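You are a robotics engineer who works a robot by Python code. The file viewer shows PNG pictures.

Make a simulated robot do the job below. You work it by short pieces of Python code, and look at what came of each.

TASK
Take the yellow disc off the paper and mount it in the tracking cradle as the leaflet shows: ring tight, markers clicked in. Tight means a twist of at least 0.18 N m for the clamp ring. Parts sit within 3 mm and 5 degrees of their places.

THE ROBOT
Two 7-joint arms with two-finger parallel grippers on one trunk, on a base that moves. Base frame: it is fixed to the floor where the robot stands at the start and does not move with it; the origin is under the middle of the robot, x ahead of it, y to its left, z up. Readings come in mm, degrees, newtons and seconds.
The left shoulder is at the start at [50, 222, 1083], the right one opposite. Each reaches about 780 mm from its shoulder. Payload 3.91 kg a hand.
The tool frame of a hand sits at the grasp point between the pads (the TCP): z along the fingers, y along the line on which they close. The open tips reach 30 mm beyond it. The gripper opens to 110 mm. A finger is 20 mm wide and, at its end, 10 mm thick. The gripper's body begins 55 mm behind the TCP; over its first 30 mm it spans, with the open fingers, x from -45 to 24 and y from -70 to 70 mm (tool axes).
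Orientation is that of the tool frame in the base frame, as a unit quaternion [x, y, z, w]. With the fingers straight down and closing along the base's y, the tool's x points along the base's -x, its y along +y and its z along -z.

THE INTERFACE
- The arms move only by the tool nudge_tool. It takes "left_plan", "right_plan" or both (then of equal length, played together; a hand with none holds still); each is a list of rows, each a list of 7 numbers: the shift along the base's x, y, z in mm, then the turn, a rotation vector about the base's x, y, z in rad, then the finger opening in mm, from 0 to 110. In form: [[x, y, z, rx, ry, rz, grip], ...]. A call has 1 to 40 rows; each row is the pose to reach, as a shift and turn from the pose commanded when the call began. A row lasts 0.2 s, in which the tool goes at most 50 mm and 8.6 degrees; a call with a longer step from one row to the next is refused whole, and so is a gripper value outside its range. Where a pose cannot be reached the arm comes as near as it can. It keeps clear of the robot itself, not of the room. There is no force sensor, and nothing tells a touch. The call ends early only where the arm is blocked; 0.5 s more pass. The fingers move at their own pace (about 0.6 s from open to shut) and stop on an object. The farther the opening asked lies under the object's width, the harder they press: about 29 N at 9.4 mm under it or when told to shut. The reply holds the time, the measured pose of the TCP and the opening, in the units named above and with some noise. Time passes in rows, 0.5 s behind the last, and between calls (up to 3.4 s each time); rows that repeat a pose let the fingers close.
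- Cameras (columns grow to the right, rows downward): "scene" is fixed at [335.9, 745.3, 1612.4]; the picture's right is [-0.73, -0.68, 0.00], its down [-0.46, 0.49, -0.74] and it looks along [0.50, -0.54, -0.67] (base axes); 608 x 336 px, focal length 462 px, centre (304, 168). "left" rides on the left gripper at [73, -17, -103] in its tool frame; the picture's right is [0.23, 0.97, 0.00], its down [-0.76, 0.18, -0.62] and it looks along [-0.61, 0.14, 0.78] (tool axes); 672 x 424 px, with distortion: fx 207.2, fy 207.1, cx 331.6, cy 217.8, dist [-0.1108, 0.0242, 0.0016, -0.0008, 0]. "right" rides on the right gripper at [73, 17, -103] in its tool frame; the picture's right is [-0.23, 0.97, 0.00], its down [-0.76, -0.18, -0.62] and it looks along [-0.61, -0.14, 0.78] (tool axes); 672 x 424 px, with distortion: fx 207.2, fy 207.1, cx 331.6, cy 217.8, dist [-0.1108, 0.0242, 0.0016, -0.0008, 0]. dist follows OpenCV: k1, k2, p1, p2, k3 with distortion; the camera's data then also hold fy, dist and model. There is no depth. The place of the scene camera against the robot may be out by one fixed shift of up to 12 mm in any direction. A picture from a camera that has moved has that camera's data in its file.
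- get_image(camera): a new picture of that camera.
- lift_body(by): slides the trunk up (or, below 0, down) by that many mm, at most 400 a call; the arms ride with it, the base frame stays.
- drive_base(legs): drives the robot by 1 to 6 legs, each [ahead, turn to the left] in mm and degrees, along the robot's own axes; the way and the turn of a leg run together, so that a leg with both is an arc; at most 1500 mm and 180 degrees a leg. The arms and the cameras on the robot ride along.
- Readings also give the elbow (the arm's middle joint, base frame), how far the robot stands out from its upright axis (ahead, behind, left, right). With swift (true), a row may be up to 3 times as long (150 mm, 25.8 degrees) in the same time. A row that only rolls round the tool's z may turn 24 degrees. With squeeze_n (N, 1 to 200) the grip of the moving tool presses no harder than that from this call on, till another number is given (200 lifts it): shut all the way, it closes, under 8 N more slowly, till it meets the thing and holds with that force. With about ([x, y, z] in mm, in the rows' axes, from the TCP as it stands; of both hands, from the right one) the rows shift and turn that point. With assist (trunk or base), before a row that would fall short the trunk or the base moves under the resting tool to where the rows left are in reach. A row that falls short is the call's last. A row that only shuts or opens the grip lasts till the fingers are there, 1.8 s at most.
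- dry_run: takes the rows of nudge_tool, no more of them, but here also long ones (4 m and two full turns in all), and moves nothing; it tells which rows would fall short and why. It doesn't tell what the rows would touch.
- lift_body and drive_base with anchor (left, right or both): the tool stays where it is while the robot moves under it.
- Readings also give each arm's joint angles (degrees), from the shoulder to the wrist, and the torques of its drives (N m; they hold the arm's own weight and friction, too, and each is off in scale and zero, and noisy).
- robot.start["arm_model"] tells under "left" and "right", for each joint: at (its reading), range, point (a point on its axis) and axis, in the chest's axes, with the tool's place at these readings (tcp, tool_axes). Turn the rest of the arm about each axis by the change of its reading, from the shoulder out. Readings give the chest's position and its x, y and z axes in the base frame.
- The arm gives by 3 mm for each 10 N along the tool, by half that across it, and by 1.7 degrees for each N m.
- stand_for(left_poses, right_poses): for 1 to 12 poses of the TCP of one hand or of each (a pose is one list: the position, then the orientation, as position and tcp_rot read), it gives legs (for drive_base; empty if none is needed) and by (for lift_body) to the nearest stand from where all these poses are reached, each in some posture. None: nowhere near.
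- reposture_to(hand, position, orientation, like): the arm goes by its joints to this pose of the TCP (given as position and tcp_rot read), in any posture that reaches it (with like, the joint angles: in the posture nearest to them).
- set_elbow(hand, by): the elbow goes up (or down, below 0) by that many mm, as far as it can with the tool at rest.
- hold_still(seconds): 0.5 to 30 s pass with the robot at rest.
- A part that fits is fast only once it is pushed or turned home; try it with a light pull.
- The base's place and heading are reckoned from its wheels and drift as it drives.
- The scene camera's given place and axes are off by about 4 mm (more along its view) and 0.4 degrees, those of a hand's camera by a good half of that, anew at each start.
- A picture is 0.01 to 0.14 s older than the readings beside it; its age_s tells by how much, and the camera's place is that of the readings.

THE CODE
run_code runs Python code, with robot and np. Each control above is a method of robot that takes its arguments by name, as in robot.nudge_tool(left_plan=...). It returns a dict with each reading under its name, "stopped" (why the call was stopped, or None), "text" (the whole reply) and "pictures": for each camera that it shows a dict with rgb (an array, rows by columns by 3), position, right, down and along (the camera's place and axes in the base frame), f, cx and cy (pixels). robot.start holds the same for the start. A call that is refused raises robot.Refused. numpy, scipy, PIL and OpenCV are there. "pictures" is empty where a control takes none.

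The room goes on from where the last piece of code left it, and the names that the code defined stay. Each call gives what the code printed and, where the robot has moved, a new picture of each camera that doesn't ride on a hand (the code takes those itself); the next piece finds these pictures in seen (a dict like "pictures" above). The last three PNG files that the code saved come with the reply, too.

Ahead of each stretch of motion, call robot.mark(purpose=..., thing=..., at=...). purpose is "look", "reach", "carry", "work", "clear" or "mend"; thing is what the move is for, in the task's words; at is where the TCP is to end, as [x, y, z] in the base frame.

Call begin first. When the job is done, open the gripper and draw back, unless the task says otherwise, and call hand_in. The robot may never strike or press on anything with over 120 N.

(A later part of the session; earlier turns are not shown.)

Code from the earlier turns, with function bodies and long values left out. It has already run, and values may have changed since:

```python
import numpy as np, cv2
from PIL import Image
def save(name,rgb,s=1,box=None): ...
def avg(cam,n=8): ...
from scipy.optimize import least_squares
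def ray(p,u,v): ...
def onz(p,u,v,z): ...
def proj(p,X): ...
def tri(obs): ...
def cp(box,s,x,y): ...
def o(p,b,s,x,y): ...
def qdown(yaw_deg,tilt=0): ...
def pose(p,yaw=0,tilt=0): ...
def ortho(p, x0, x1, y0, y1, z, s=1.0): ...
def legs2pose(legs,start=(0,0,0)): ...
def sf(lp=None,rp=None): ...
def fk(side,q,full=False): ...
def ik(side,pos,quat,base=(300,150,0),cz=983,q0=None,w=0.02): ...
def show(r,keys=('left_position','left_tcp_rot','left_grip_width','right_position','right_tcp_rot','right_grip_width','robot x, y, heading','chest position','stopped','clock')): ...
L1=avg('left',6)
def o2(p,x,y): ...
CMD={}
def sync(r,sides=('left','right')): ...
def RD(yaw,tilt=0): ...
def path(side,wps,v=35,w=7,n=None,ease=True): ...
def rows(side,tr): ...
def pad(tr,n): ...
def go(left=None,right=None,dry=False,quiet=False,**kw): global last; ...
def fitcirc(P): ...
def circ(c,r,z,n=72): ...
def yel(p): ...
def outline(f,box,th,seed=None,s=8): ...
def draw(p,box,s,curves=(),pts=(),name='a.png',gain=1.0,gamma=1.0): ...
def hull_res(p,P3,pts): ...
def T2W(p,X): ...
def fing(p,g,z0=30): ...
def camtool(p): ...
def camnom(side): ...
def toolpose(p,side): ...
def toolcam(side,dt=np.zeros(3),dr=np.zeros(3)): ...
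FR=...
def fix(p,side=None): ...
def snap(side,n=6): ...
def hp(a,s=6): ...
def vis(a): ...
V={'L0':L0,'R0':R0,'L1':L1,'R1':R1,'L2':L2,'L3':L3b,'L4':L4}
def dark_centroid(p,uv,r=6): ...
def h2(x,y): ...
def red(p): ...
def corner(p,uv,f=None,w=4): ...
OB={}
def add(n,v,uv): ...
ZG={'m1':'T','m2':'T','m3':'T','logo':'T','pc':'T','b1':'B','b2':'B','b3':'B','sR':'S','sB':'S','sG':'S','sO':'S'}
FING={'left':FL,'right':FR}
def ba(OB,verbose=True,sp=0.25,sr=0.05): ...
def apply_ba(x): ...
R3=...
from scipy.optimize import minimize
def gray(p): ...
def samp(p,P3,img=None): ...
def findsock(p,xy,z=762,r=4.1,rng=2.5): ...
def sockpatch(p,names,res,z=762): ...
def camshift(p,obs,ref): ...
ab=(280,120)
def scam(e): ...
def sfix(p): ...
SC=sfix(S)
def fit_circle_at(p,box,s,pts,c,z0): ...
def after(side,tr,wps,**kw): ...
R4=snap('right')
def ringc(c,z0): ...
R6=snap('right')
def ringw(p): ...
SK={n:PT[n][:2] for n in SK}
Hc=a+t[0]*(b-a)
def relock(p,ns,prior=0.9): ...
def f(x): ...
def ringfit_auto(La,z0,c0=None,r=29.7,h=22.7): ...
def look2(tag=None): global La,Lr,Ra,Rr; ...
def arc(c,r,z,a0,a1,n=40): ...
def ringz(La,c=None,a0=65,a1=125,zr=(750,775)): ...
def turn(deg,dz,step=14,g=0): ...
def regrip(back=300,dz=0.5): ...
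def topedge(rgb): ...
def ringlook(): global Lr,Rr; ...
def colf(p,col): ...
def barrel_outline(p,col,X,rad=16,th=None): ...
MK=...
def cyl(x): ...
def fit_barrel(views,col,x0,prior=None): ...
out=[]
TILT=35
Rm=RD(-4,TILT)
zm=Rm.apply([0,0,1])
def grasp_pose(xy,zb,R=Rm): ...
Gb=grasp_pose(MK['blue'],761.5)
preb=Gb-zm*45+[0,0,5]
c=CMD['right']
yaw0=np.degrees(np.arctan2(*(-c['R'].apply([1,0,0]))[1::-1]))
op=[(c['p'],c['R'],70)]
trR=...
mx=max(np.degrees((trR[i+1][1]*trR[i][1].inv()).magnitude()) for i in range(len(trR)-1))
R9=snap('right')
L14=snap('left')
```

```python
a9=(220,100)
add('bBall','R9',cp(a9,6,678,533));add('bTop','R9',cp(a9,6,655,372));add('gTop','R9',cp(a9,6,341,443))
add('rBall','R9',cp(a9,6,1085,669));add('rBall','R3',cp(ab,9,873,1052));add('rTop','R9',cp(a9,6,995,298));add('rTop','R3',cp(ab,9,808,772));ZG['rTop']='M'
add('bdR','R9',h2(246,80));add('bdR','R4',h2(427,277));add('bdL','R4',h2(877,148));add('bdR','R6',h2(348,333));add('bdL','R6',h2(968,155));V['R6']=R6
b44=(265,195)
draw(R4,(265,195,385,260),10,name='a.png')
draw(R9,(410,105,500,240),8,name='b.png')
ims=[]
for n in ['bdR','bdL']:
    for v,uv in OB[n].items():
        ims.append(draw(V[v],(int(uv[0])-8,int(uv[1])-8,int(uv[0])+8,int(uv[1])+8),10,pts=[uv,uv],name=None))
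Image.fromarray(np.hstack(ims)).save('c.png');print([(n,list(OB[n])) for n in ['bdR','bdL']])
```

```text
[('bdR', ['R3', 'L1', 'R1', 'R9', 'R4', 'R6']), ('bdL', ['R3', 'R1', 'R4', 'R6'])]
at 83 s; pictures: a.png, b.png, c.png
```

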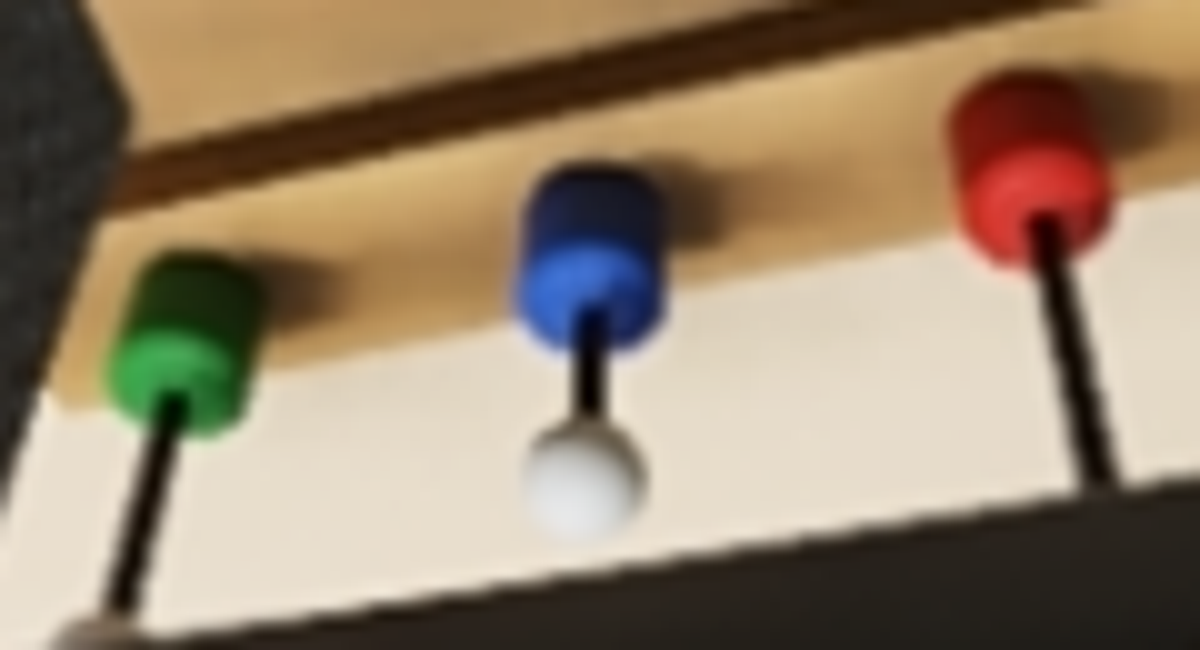

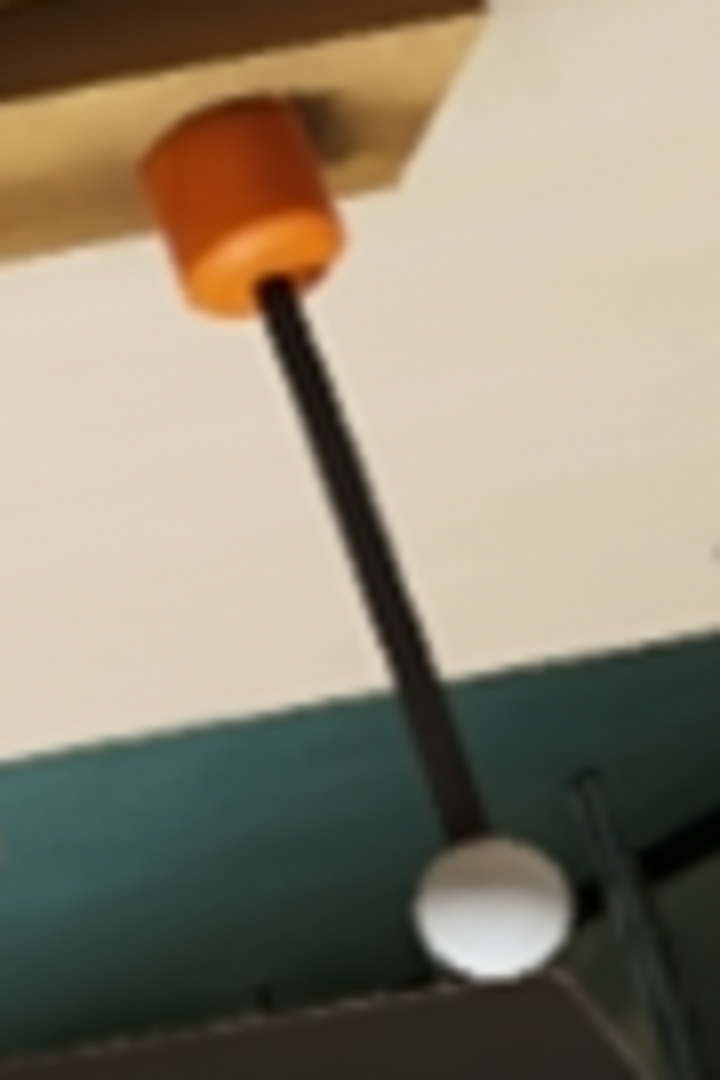

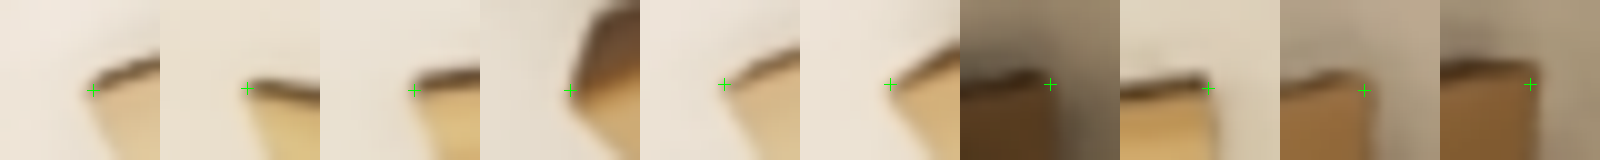

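```python
add('gTop','R4',cp(b44,10,178,384));add('bTop','R4',cp(b44,10,592,298));add('rTop','R4',cp(b44,10,1036,208));add('bBall','R4',cp(b44,10,585,478))
OB['bdL']['R6']=(OB['bdL']['R6'][0]+0.7,OB['bdL']['R6'][1]);OB['bdL']['R4']=(OB['bdL']['R4'][0]+0.4,OB['bdL']['R4'][1]-0.4)
FING['right']=FR+[(-1,1,34.4,cp(a9,6,484,472)),(-1,-1,34.4,cp(a9,6,531,603)),(1,1,34.4,cp(a9,6,789,408))]
OBs={n:OB[n] for n in OB if n!='m3'}
x,PT=ba(OBs,sp=0.7,sr=0.1);apply_ba(x)
SK={n:PT[n][:2] for n in SK};ZS=np.mean([PT[n][2] for n in SK])
def shift_to(p,obs):
    s=least_squares(lambda d:np.r_[np.concatenate([proj(p,PT[n]-d)[0]-obs[n] for n in obs])/0.3,d/1.0],[0,0,0])
    q=dict(p);q['position']=p['position']+s.x;q['tcp']=p['tcp']+s.x;print(' shift',s.x.round(2),'res',(s.fun[:-3]*0.3).round(2),'tcp',q['tcp'].round(2));return q
R9a=shift_to(R9,{n:OB[n]['R9'] for n in OB if 'R9' in OB[n]})
ZM=PT['bTop'][2]
PT['oTop']=onz(R9a,*cp((410,105),8,266,262),ZM);print('oTop',PT['oTop'])
for n,k in [('green','gTop'),('blue','bTop'),('red','rTop'),('orange','oTop')]: MK[n]=PT[k][:2]
for zz in (845,850,855): print(onz(R9a,*cp((410,105),8,493,910),zz))
draw(R9a,(260,110,470,190),8,[c_ for n in MK for c_ in (circ(MK[n],8,ZM-0.7),circ(MK[n],8,ZM-17))],name='a.png')
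```

```text
cost 36.6 n 132
left [-1.16  0.37  0.78  0.07 -0.16 -0.04] [0.34 0.28 0.45 0.08 0.11 0.07]
right [-0.75  2.26  0.97  0.13 -0.09 -0.18] [0.37 0.32 0.5  0.1  0.12 0.08]
finger [ 9.59  1.16 29.98] {'B': (np.float64(761.15), np.float64(0.82)), 'D': (np.float64(747.19), np.float64(1.12)), 'M': (np.float64(778.86), np.float64(1.07)), 'S': (np.float64(762.64), np.float64(0.6)), 'T': (np.float64(740.36), np.float64(0.85))}
  m1 [976.66 319.83 740.78] [0.7  0.6  0.83]
  m2 [1009.45  517.58  740.32] [0.85 0.65 0.9 ]
  logo [712.17 359.11 739.85] [0.54 0.58 0.81]
  b1 [931.75 422.14 761.18] [0.54 0.45 0.82]
  b2 [958.48 393.36 761.15] [0.6  0.5  0.82]
  b3 [928.78 365.73 761.1 ] [0.53 0.54 0.83]
  sR [626.   -32.71 762.71] [0.3  0.4  0.62]
  sB [661.07  74.85 762.65] [0.32 0.35 0.6 ]
  sG [575.92 138.3  762.66] [0.34 0.44 0.62]
  pc [661.3  170.61 740.47] [1.17 1.36 1.08]
  sO [530.53  37.29 762.54] [0.41 0.37 0.61]
  ringtop [ 921.59 -155.49  783.4 ] [0.92 0.57 1.48]
  bdR [ 870.75 -261.32  747.21] [0.55 0.83 1.11]
  bdL [885.39 -43.81 747.18] [0.58 0.57 1.13]
  gBall [ 986.85 -235.1   820.57] [1.91 1.53 2.  ]
  bBall [ 990.94 -185.25  803.98] [1.14 0.57 1.02]
  gTop [ 985.26 -233.77  778.84] [1.04 0.79 1.07]
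  bTop [ 988.31 -184.5   778.88] [1.04 0.55 1.07]
  rBall [ 995.09 -135.18  833.78] [1.3  0.45 0.92]
  rTop [ 991.3  -135.2   778.87] [1.09 0.43 1.08]
 shift [ 0.4  -0.4  -0.14] res [ 0.05 -0.07 -0.11  0.11  0.06  0.05  0.09 -0.17 -0.06  0.06 -0.07  0.06] tcp [ 950.02 -181.82  836.27]
oTop [993.19845749 -86.69315515 778.88225732]
[1020.40099279  -75.47884973  845.        ]
[993.01992482 -87.04647565 850.        ]
[965.63885684 -98.61410157 855.        ]
at 83 s; pictures: a.png
```

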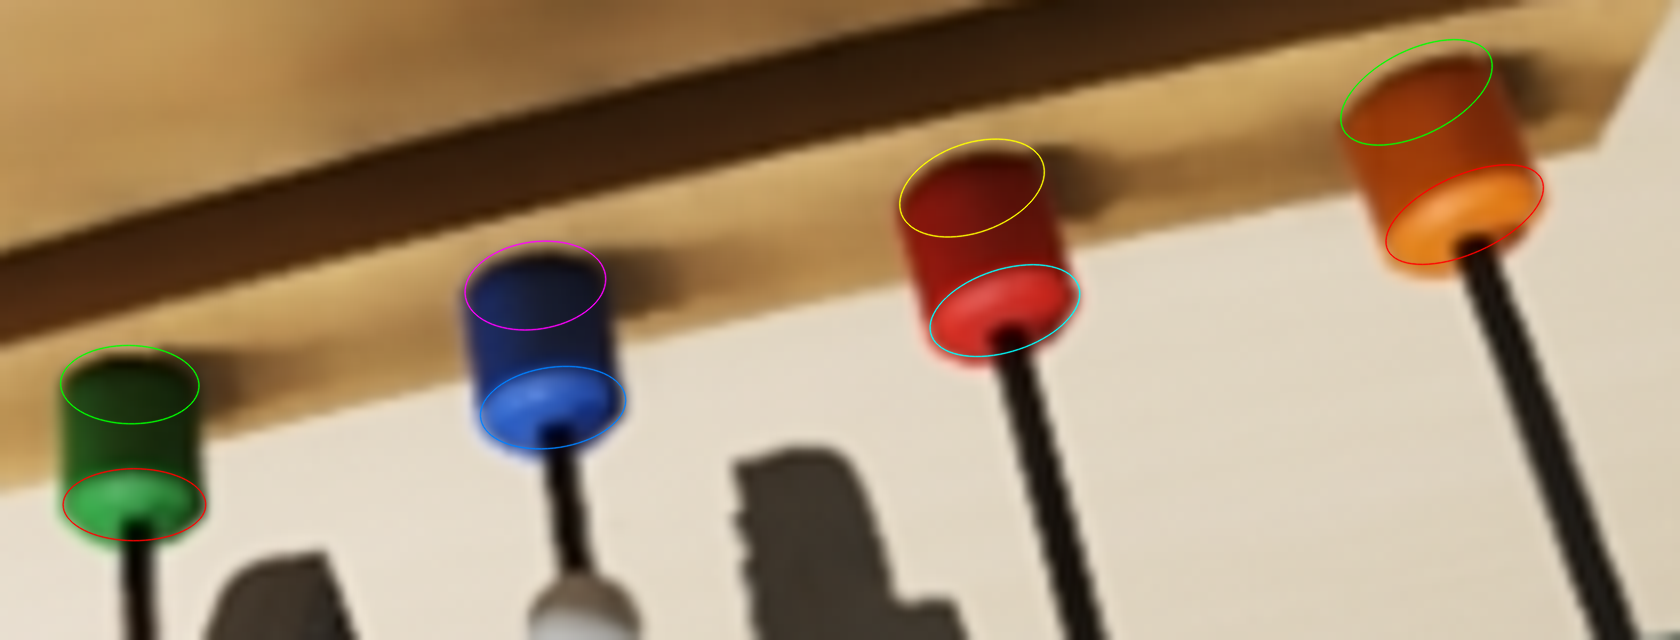

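```python
MK={'green':np.array([986.9,-235.0]),'blue':np.array([990.6,-185.1]),'red':np.array([994.3,-135.2]),'orange':np.array([998.0,-85.3])}
ZB=762.3
draw(R9a,(260,110,470,190),8,[c_ for n in MK for c_ in (circ(MK[n],8,ZB+15.5),circ(MK[n],8,ZB))],name='a.png')
Gb=grasp_pose(MK['blue'],ZB)
offR=R9a['tcp']-CMD['right']['p'];print(offR)
go(right=path('right',[(Gb-offR*0.8,Rm,30)],v=18))
R10=snap('right');V['R10']=R10
draw(R10,(220,120,450,280),6,[c_ for n in MK for c_ in (circ(MK[n],8,ZB+15.5),circ(MK[n],8,ZB))],name='b.png')
```

```text
[-0.91569992  0.86582689  0.22644401]
right pos [975.7, -184.5, 794.1] err [-2.5  0.4 -0.7] rot err [-0.02  0.2  -0.09] grip 30.8 
  q [78.4, 29.6, -94.6, 55.5, -115.4, 47.0, -138.9] tau [16.36, 1.62, 6.92, 1.75, -0.16, -0.44, 0.27]
stopped None chest [302.2, 77.9, 1076.6] t 85.1
right tcp(cam) [ 977.47 -185.83  793.68] - cmd [-0.76 -0.95 -1.12] rot [-0.02  0.21 -0.18]
at 85 s; pictures: scene, a.png, b.png
```

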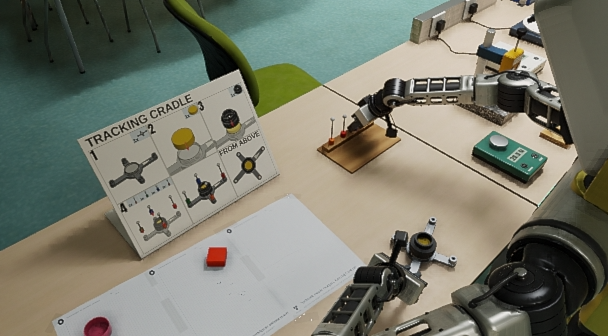

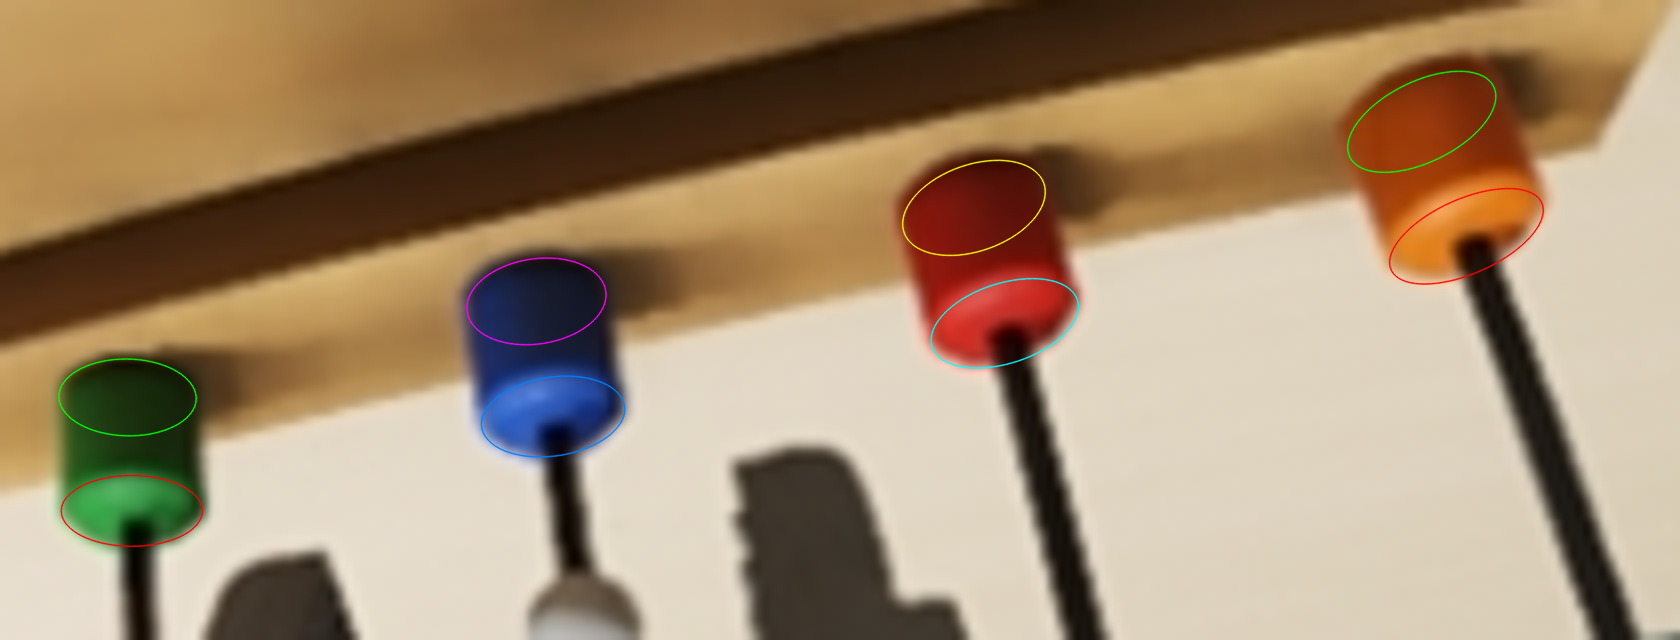

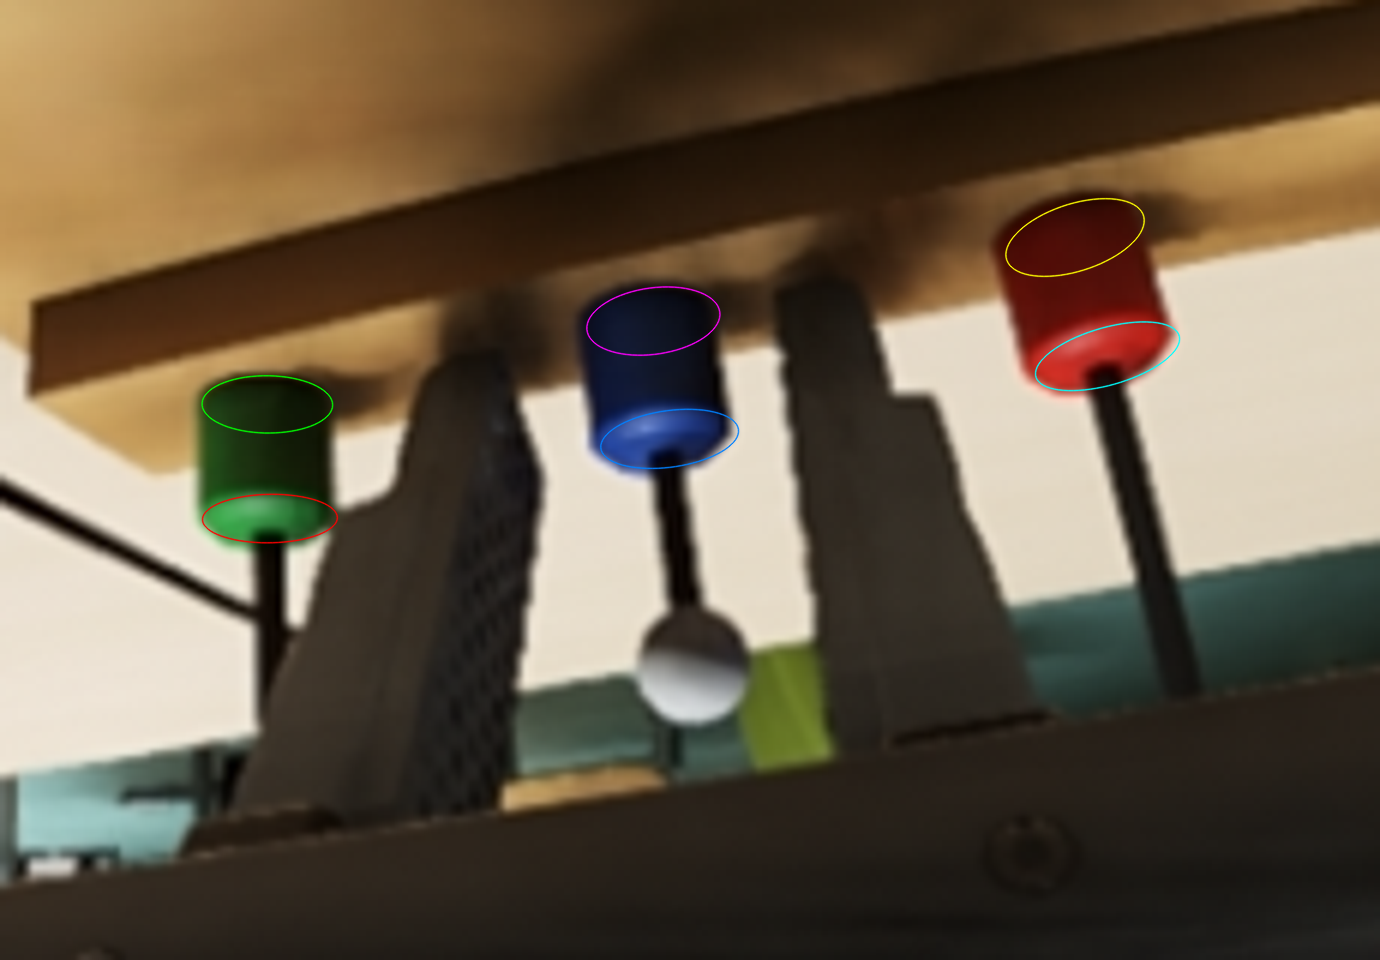

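```python
MK={'green':np.array([986.6,-235.0]),'blue':np.array([990.0,-185.1]),'red':np.array([993.3,-135.2]),'orange':np.array([996.7,-85.3])}
c=CMD['right']
go(right=[(c['p'],Rm,20),(c['p'],Rm,0),(c['p'],Rm,0),(c['p'],Rm,0)],squeeze_n=28)
R11=snap('right');V['R11']=R11
draw(R11,(270,140,400,260),9,name='a.png',gamma=0.6)
def boxpts(x0,x1,y0,y1,z0,z1,s=4):
    g=np.meshgrid(*[np.linspace(a,b,max(2,int(abs(b-a)/s)+1)) for a,b in((x0,x1),(y0,y1),(z0,z1))]);return np.c_[g[0].ravel(),g[1].ravel(),g[2].ravel()]
def handpts(g,side='right'):
    w=g/2+1;P=[]
    for s_ in(-1,1): P+=[boxpts(-10,10,s_*w,s_*(w+10),10,30,2),boxpts(-10,10,s_*w,s_*(w+17),-55,10,3)]
    P+=[boxpts(-45,26,-70,70,-110,-55,5),boxpts(55,95,17-20,17+20,-135,-88,5)]
    return np.vstack(P)
def dcyl(P,c,r,z0,z1):
    dr=np.linalg.norm(P[:,:2]-c,axis=1)-r;dz=np.maximum(z0-P[:,2],P[:,2]-z1)
    return np.where((dr>0)&(dz>0),np.hypot(dr,dz),np.maximum(dr,dz)).min()
BALL={'blue':41.5,'green':57.5,'red':71.5,'orange':87.5};SN={'blue':'sB','green':'sG','red':'sR','orange':'sO'}
def clear(p,R,g,done=()):
    P=R.apply(handpts(g))+p;out={'ring':min(dcyl(P,Hc,30,750,779.5),dcyl(P,Hc,21.5,750,794))}
    for n in done: out[n]=min(dcyl(P,SK[SN[n]],8.3,750,779),dcyl(P,SK[SN[n]],6,750,ZS+BALL[n]+6))
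    return {k:round(float(v),1) for k,v in out.items()}
q0=np.array([66,36,-84,126,-125,67,-149.])
for n,yaws,done in [('blue',(45,60,75),()),('red',(20,35,50,60),('blue',)),('green',(50,65,80,90),('blue','red')),('orange',(60,75,90),('blue','red','green'))]:
    for yw in yaws:
        R=RD(yw,TILT);p=grasp_pose(SK[SN[n]],ZS,R)
        print(n,yw,clear(p,R,26,done),*ik('right',p,R.as_quat(),(302,78,-1.04),1080,q0)[:2],ik('right',p+[0,0,30],R.as_quat(),(302,78,-1.04),1080,q0)[0][3])
```

```text
right pos [975.8, -184.7, 794.1] err [-2.4  0.2 -0.7] rot err [-0.02  0.2  -0.09] grip 15.5 
  q [78.4, 29.6, -94.6, 55.4, -115.4, 47.0, -138.9] tau [16.16, 1.07, 7.08, 1.61, -0.17, -0.45, 0.24]
stopped None chest [302.2, 77.9, 1076.6] t 86.5
right tcp(cam) [ 977.55 -185.96  793.57] - cmd [-0.67 -1.09 -1.23] rot [-0.02  0.22 -0.19]
blue 45 {'ring': 8.2} [  55.8   34.1  -85.7  127.9 -147.2   70.7 -131.4] 0.0 130.6
blue 60 {'ring': 3.5} [  59.8   38.   -87.   125.1 -134.9   59.4 -150.3] 0.0 127.7
blue 75 {'ring': 1.9} [  66.9   39.5  -91.8  120.4 -118.4   50.2 -172. ] 0.0 122.8
red 20 {'ring': 34.8, 'blue': 78.5} [  46.3   49.8  -84.8  143.9 -162.5   82.8 -109.5] 0.0 144.0
red 35 {'ring': 37.3, 'blue': 81.4} [  49.4   57.3  -85.3  143.  -154.6   67.3 -125.3] 0.0 144.0
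red 50 {'ring': 37.1, 'blue': 86.2} [  54.4   62.3  -87.1  139.9 -141.9   54.1 -145.1] 0.0 143.1
red 60 {'ring': 38.4, 'blue': 90.1} [  58.2   64.   -88.9  136.9 -130.5   48.  -161.3] 0.0 139.9
green 50 {'ring': 19.3, 'blue': 60.5, 'red': 74.5} [  51.3   19.5  -92.2  132.2 -157.    83.2 -123.5] 0.0 135.0
green 65 {'ring': 21.3, 'blue': 46.3, 'red': 61.6} [  55.4   24.6  -91.8  131.2 -146.8   70.9 -139.3] 0.0 133.9
green 80 {'ring': 24.8, 'blue': 29.0, 'red': 64.4} [  60.4   27.5  -92.5  127.9 -133.1   60.4 -158.1] 0.0 130.6
green 90 {'ring': 28.8, 'blue': 18.0, 'red': 42.0} [  64.7   28.   -94.4  124.6 -122.2   54.8 -172. ] 0.0 127.2
orange 60 {'ring': 17.2, 'blue': 102.4, 'red': 45.4, 'green': 89.7} [  57.    44.9 -102.6  144.  -156.4   63.1 -133.3] 24.4 144.0
orange 75 {'ring': 15.0, 'blue': 100.7, 'red': 34.4, 'green': 88.8} [  58.8   50.6  -99.2  144.  -141.7   54.5 -155.8] 8.9 144.0
orange 90 {'ring': 15.7, 'blue': 89.4, 'red': 19.5, 'green': 83.0} [  75.3   50.  -111.4  141.4 -126.8   43.3 -172. ] 0.0 144.0
at 87 s; pictures: scene, a.png
```

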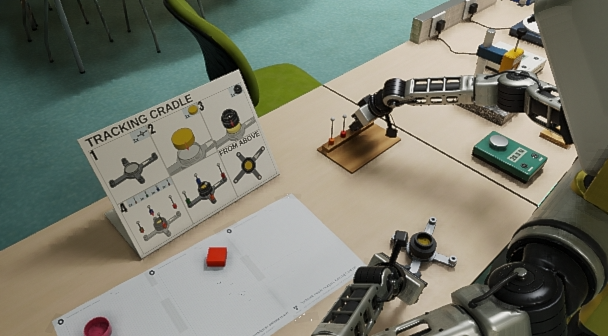

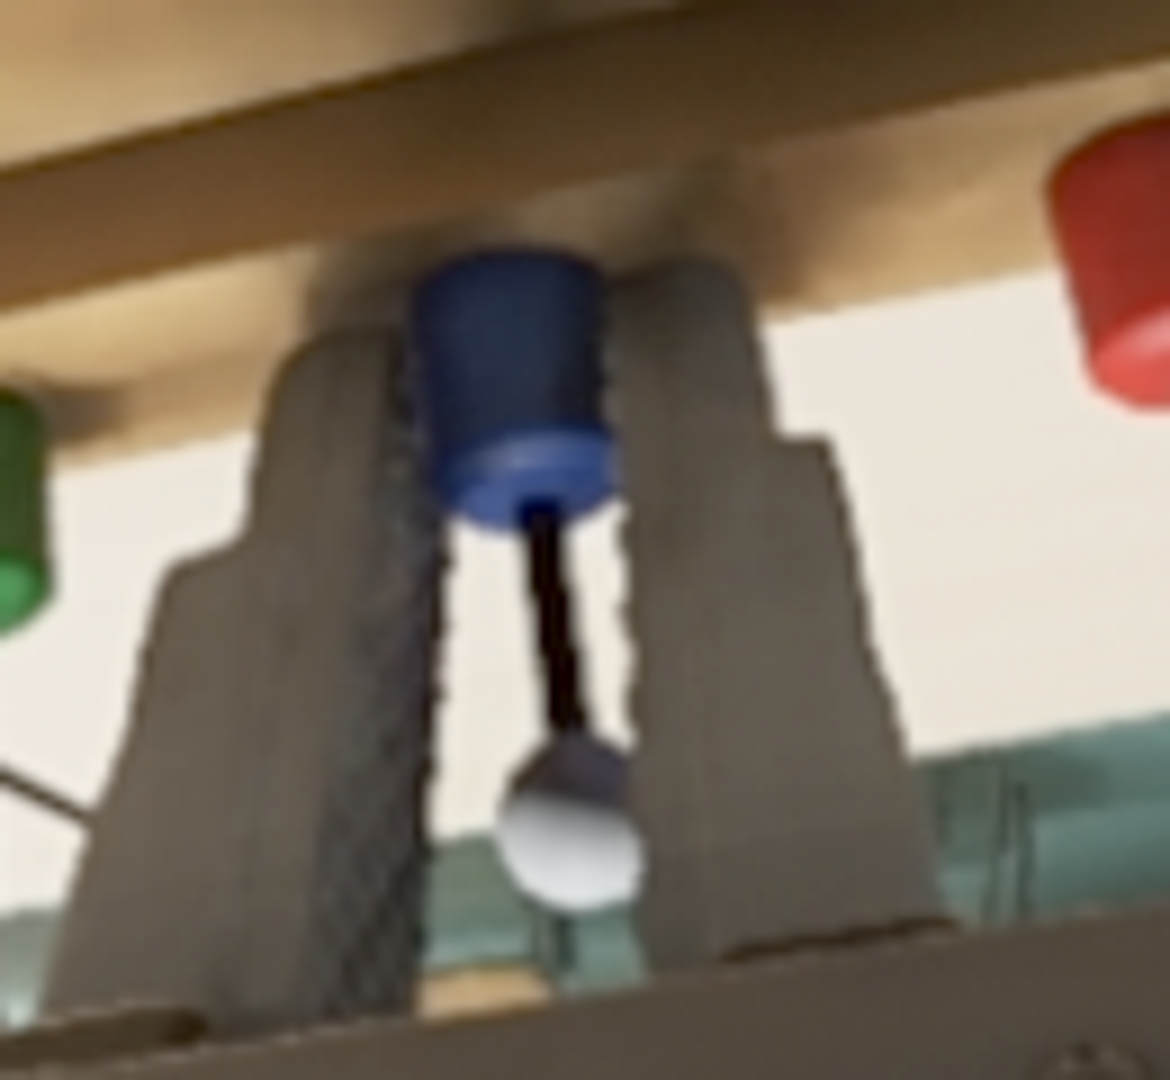

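```python
# marker base point in the tool frame (from the rack grasp)
tcp_true=np.array([976.8,-184.8,794.0])
MT=R11['rot'].inv().apply(np.r_[MK['blue'],ZB]-tcp_true);MT[1]=0;print(MT)
def ins_pose(n,yaw,h,MT):
    R=RD(yaw,TILT);return np.r_[SK[SN[n]],ZS+h]-R.apply(MT),R
pI,RI=ins_pose('blue',48,24,MT)
c=CMD['right']
up=path('right',[(c['p']+[0,0,22],None,0)],v=10,ease=False)
up=[(c['p']+[0,0,3],Rm,0),(c['p']+[0,0,10],Rm,0),(c['p']+[0,0,22],Rm,0)]
trR=after('right',up,[(c['p']+[-25,6,50],RD(-2,TILT),0),(np.array([790,-50,865.]),RD(25,TILT),0),(pI+[6,-6,22],RD(46,TILT),0),(pI,RI,0)],v=40)
print(len(trR),min(clear(p,R,16)['ring'] for p,R,g in trR))
r=go(right=trR+[(pI-[0,0,30],RI,0)],dry=True)
if 'every row is in reach' in r['text']:
    robot.mark(purpose='carry',thing='blue marker',at=list(map(float,pI-[0,0,24])))
    go(right=trR)
    Rr=snap('right');Lr=snap('left');save('right.png',Rr['rgb'],2)
    draw(Rr,(270,110,400,260),8,name='a.png',gamma=0.6);draw(Lr,(170,0,300,130),9,name='b.png',gamma=0.7)
```

```text
[ 7.2552974   0.         33.55753766]
18 20.6
every row is in reach
right pos [650.8, 65.8, 817.6] err [-1.4  0.8 -0.7] rot err [0.22 0.14 0.26] grip 15.5 
  q [78.5, 34.1, -102.6, 130.0, -139.5, 60.7, -120.9] tau [9.89, 0.85, 7.17, 2.88, -0.42, -0.45, 0.2]
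stopped None chest [303.3, 78.6, 1076.1] t 90.6
right tcp(cam) [652.54  66.87 816.64] - cmd [ 0.37  1.91 -1.65] rot [0.15 0.1  0.12]
left tcp(cam) [575.   153.99 780.22] - cmd [-0.08  0.31  2.09] rot [ 0.21 -0.1  -0.4 ]
at 91 s; pictures: scene, right.png, a.png, b.png
```

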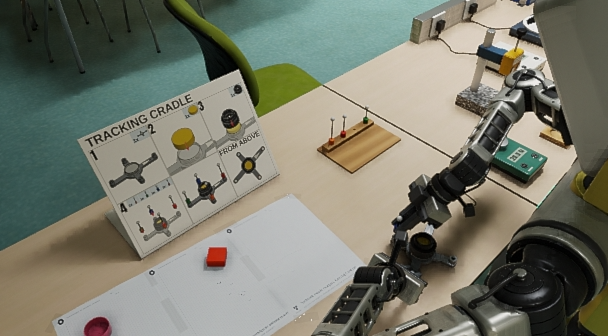

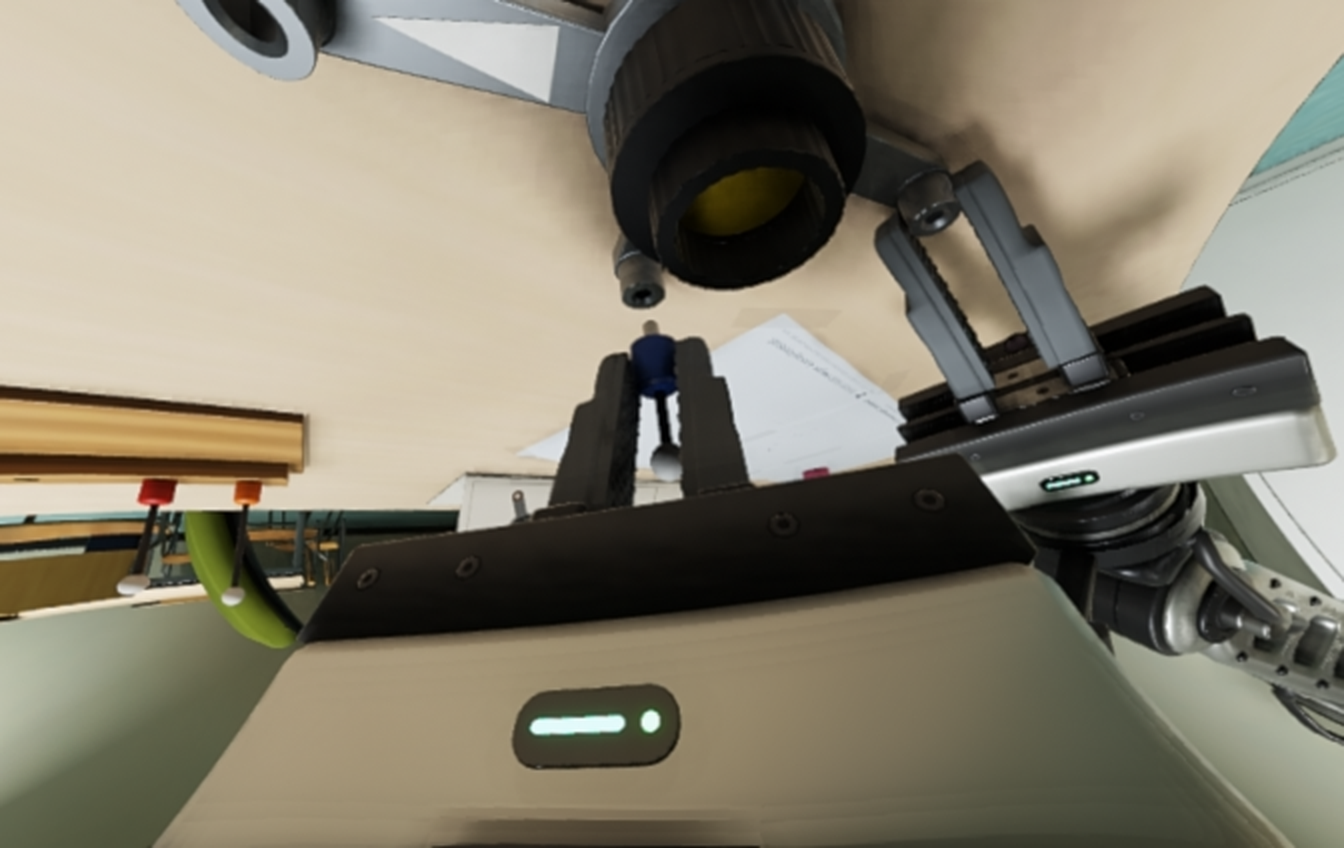

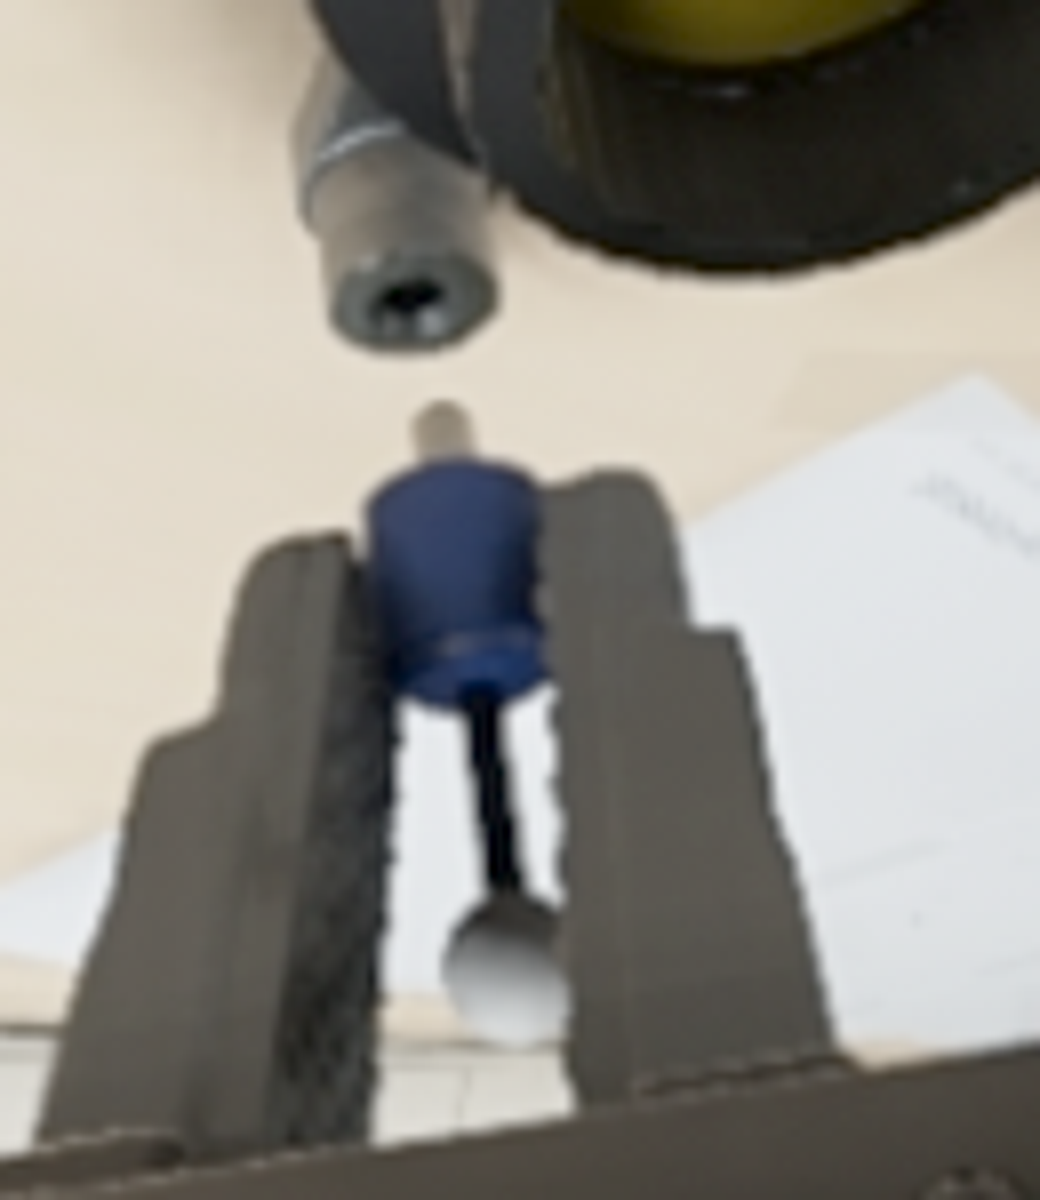

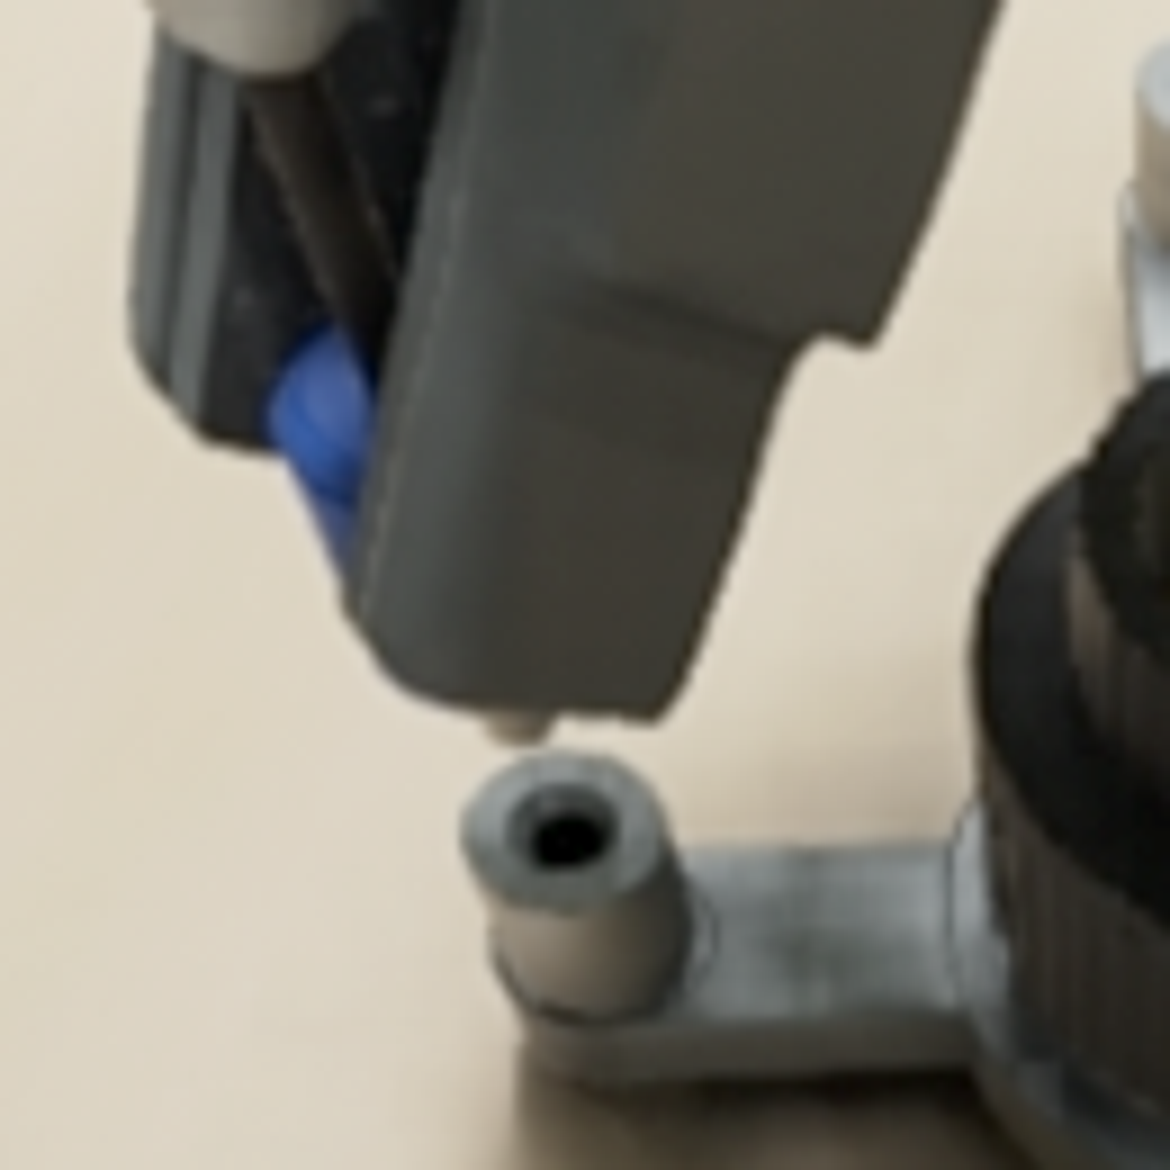

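```python
def lock1(p,uv,X):
    o_,d=ray(p,*uv);v=X-o_;sh=v-d*(v@d)
    q=dict(p);q['position']=p['position']+sh;q['tcp']=p['tcp']+sh;print(' lock shift',sh.round(2));return q
def findsock2(p,xy,z,rng=3.5):
    # outer rim + hole edge, polarity free on the outer rim
    def sc(c):
        a=samp(p,circ(c,8.3+0.8,z,48));b=samp(p,circ(c,8.3-0.8,z,48));a2=samp(p,circ(c,4.3+0.7,z,48));b2=samp(p,circ(c,4.3-0.7,z,48))
        return -np.mean(np.sqrt(np.abs(a-b)+1))-0.7*np.mean(np.sqrt(np.clip(a2-b2,0,None)+1))
    g=np.arange(-rng,rng+.01,0.5);best=min(((sc(np.array(xy[:2])+[a,b]),a,b) for a in g for b in g));x0=np.array(xy[:2])+best[1:]
    return minimize(sc,x0,method='Nelder-Mead',options={'xatol':0.01,'fatol':1e-3,'initial_simplex':x0+np.array([[0,0],[.3,0],[0,.3]])}).x
def mk_curves(b,L=10.5,col='blue'):
    return [circ(b,8,b[2]),circ(b,8,b[2]+15.5),circ(b,2.9,b[2]-L),np.array([[b[0],b[1],b[2]-L],[b[0],b[1],b[2]+BALL[col]]])]
X=np.r_[SK['sB'],ZS];rb2=(270,110);lb2=(170,0)
Ra=lock1(Rr,cp(rb2,8,413,301),X);La=lock1(Lr,cp(lb2,9,564,828),X)
print('from tool model',T2W(Ra,MT)-X)
tip,e=tri([o(Ra,rb2,8,441,415),o(La,lb2,9,517,724)]);print('tip',tip-X,e)
def axis_from(obs):
    Ns=[];ds=[]
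    for p,pts in obs:
        D=np.array([ray(p,*uv)[1] for uv in pts]);n=np.linalg.svd(D)[2][-1];Ns.append(n);ds.append(n@p['position'])
    a=np.cross(*Ns);a/=a[2]
    return (lambda z:np.linalg.solve(np.array(Ns+[[0,0,1]]),np.array(ds+[z]))),a
ax,a=axis_from([(Ra,[cp(rb2,8,*q) for q in[(443,440),(483,700),(507,880),(513,967)]]),(La,[cp(lb2,9,*q) for q in[(515,722),(285,100),(365,300)]])])
print('axis dir',a,'at tip',ax(tip[2])-X)
b=T2W(Ra,MT)
draw(Ra,(290,125,370,245),10,mk_curves(b)+[circ(X,8.3,ZS),circ(X,4.3,ZS)],name='a.png',gamma=0.6)
draw(La,(170,0,300,130),9,mk_curves(b)+[circ(X,8.3,ZS),circ(X,4.3,ZS)],name='b.png',gamma=0.7)
```

```text
lock shift [ 0.09 -0.42 -0.27]
 lock shift [ 0.3   1.   -0.66]
from tool model [ 0.38547277  1.60044241 22.08984707]
tip [-0.09638175  1.28937213 12.38204082] [0.1086587277900477, 0.10865872779023274]
axis dir [-0.00396067 -0.00700681  1.        ] at tip [-0.08165099  1.45174804 12.38204082]
at 91 s; pictures: a.png, b.png
```

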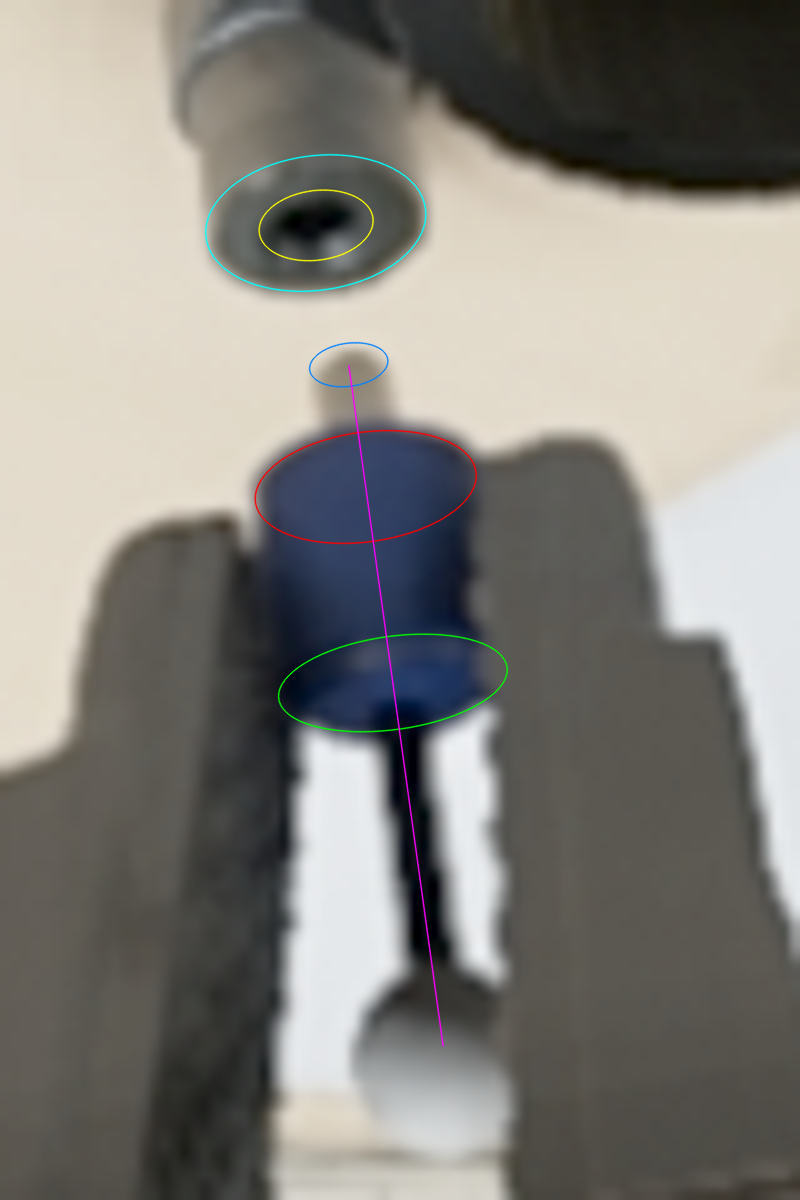

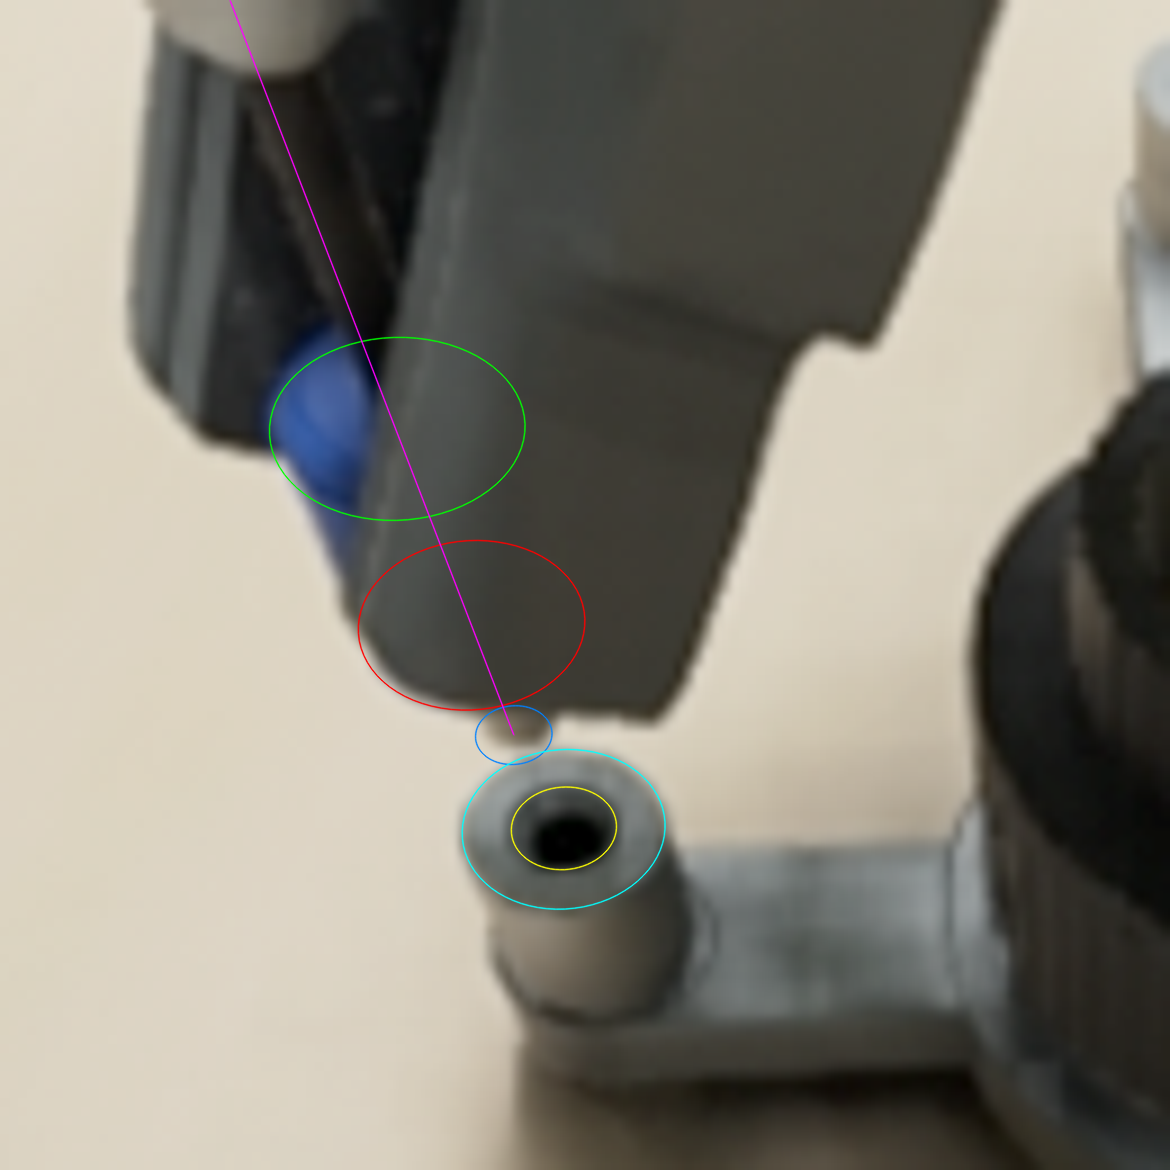

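```python
c=CMD['right'];p0=c['p']+[0,-1.3,0]
go(right=[(p0+[0,0,-z],c['R'],0) for z in (2,6,10,13.5,16.5)])
def mlook(n,uvL=None,MT=None,box=(290,125,370,245)):
    global Rr,Lr,Ra,La
    Rr=snap('right');Lr=snap('left');X=np.r_[SK[SN[n]],ZS];MT=globals()['MT'] if MT is None else MT
    b=T2W(Rr,MT);print('base (by readings)',(b-X).round(2))
    im1=draw(Rr,box,10,name=None,gamma=0.6)
    uv=proj(Lr,X+[0,0,10])[0];u0=int(np.clip(uv[0]-50,0,572));v0=int(np.clip(uv[1]-60,0,304))
    im2=draw(Lr,(u0,v0,u0+100,v0+120),10,name=None,gamma=0.7)
    Image.fromarray(np.hstack([im1,im2])).save('a.png')
mlook('blue')
```

```text
right pos [651.2, 64.0, 800.6] err [-1.   0.3 -1.2] rot err [0.22 0.14 0.26] grip 15.5 
  q [76.3, 34.2, -103.9, 128.7, -142.5, 59.4, -120.8] tau [10.12, 0.33, 6.99, 3.34, -0.2, -0.19, 0.15]
stopped None chest [303.3, 78.7, 1076.1] t 91.9
right tcp(cam) [652.07  63.26 801.47] - cmd [-0.09 -0.4  -0.32] rot [ 0.17 -0.02  0.17]
left tcp(cam) [575.01 153.99 780.22] - cmd [-0.07  0.3   2.09] rot [ 0.21 -0.11 -0.4 ]
base (by readings) [-0.11 -1.58  7.21]
at 92 s; pictures: scene, a.png
```

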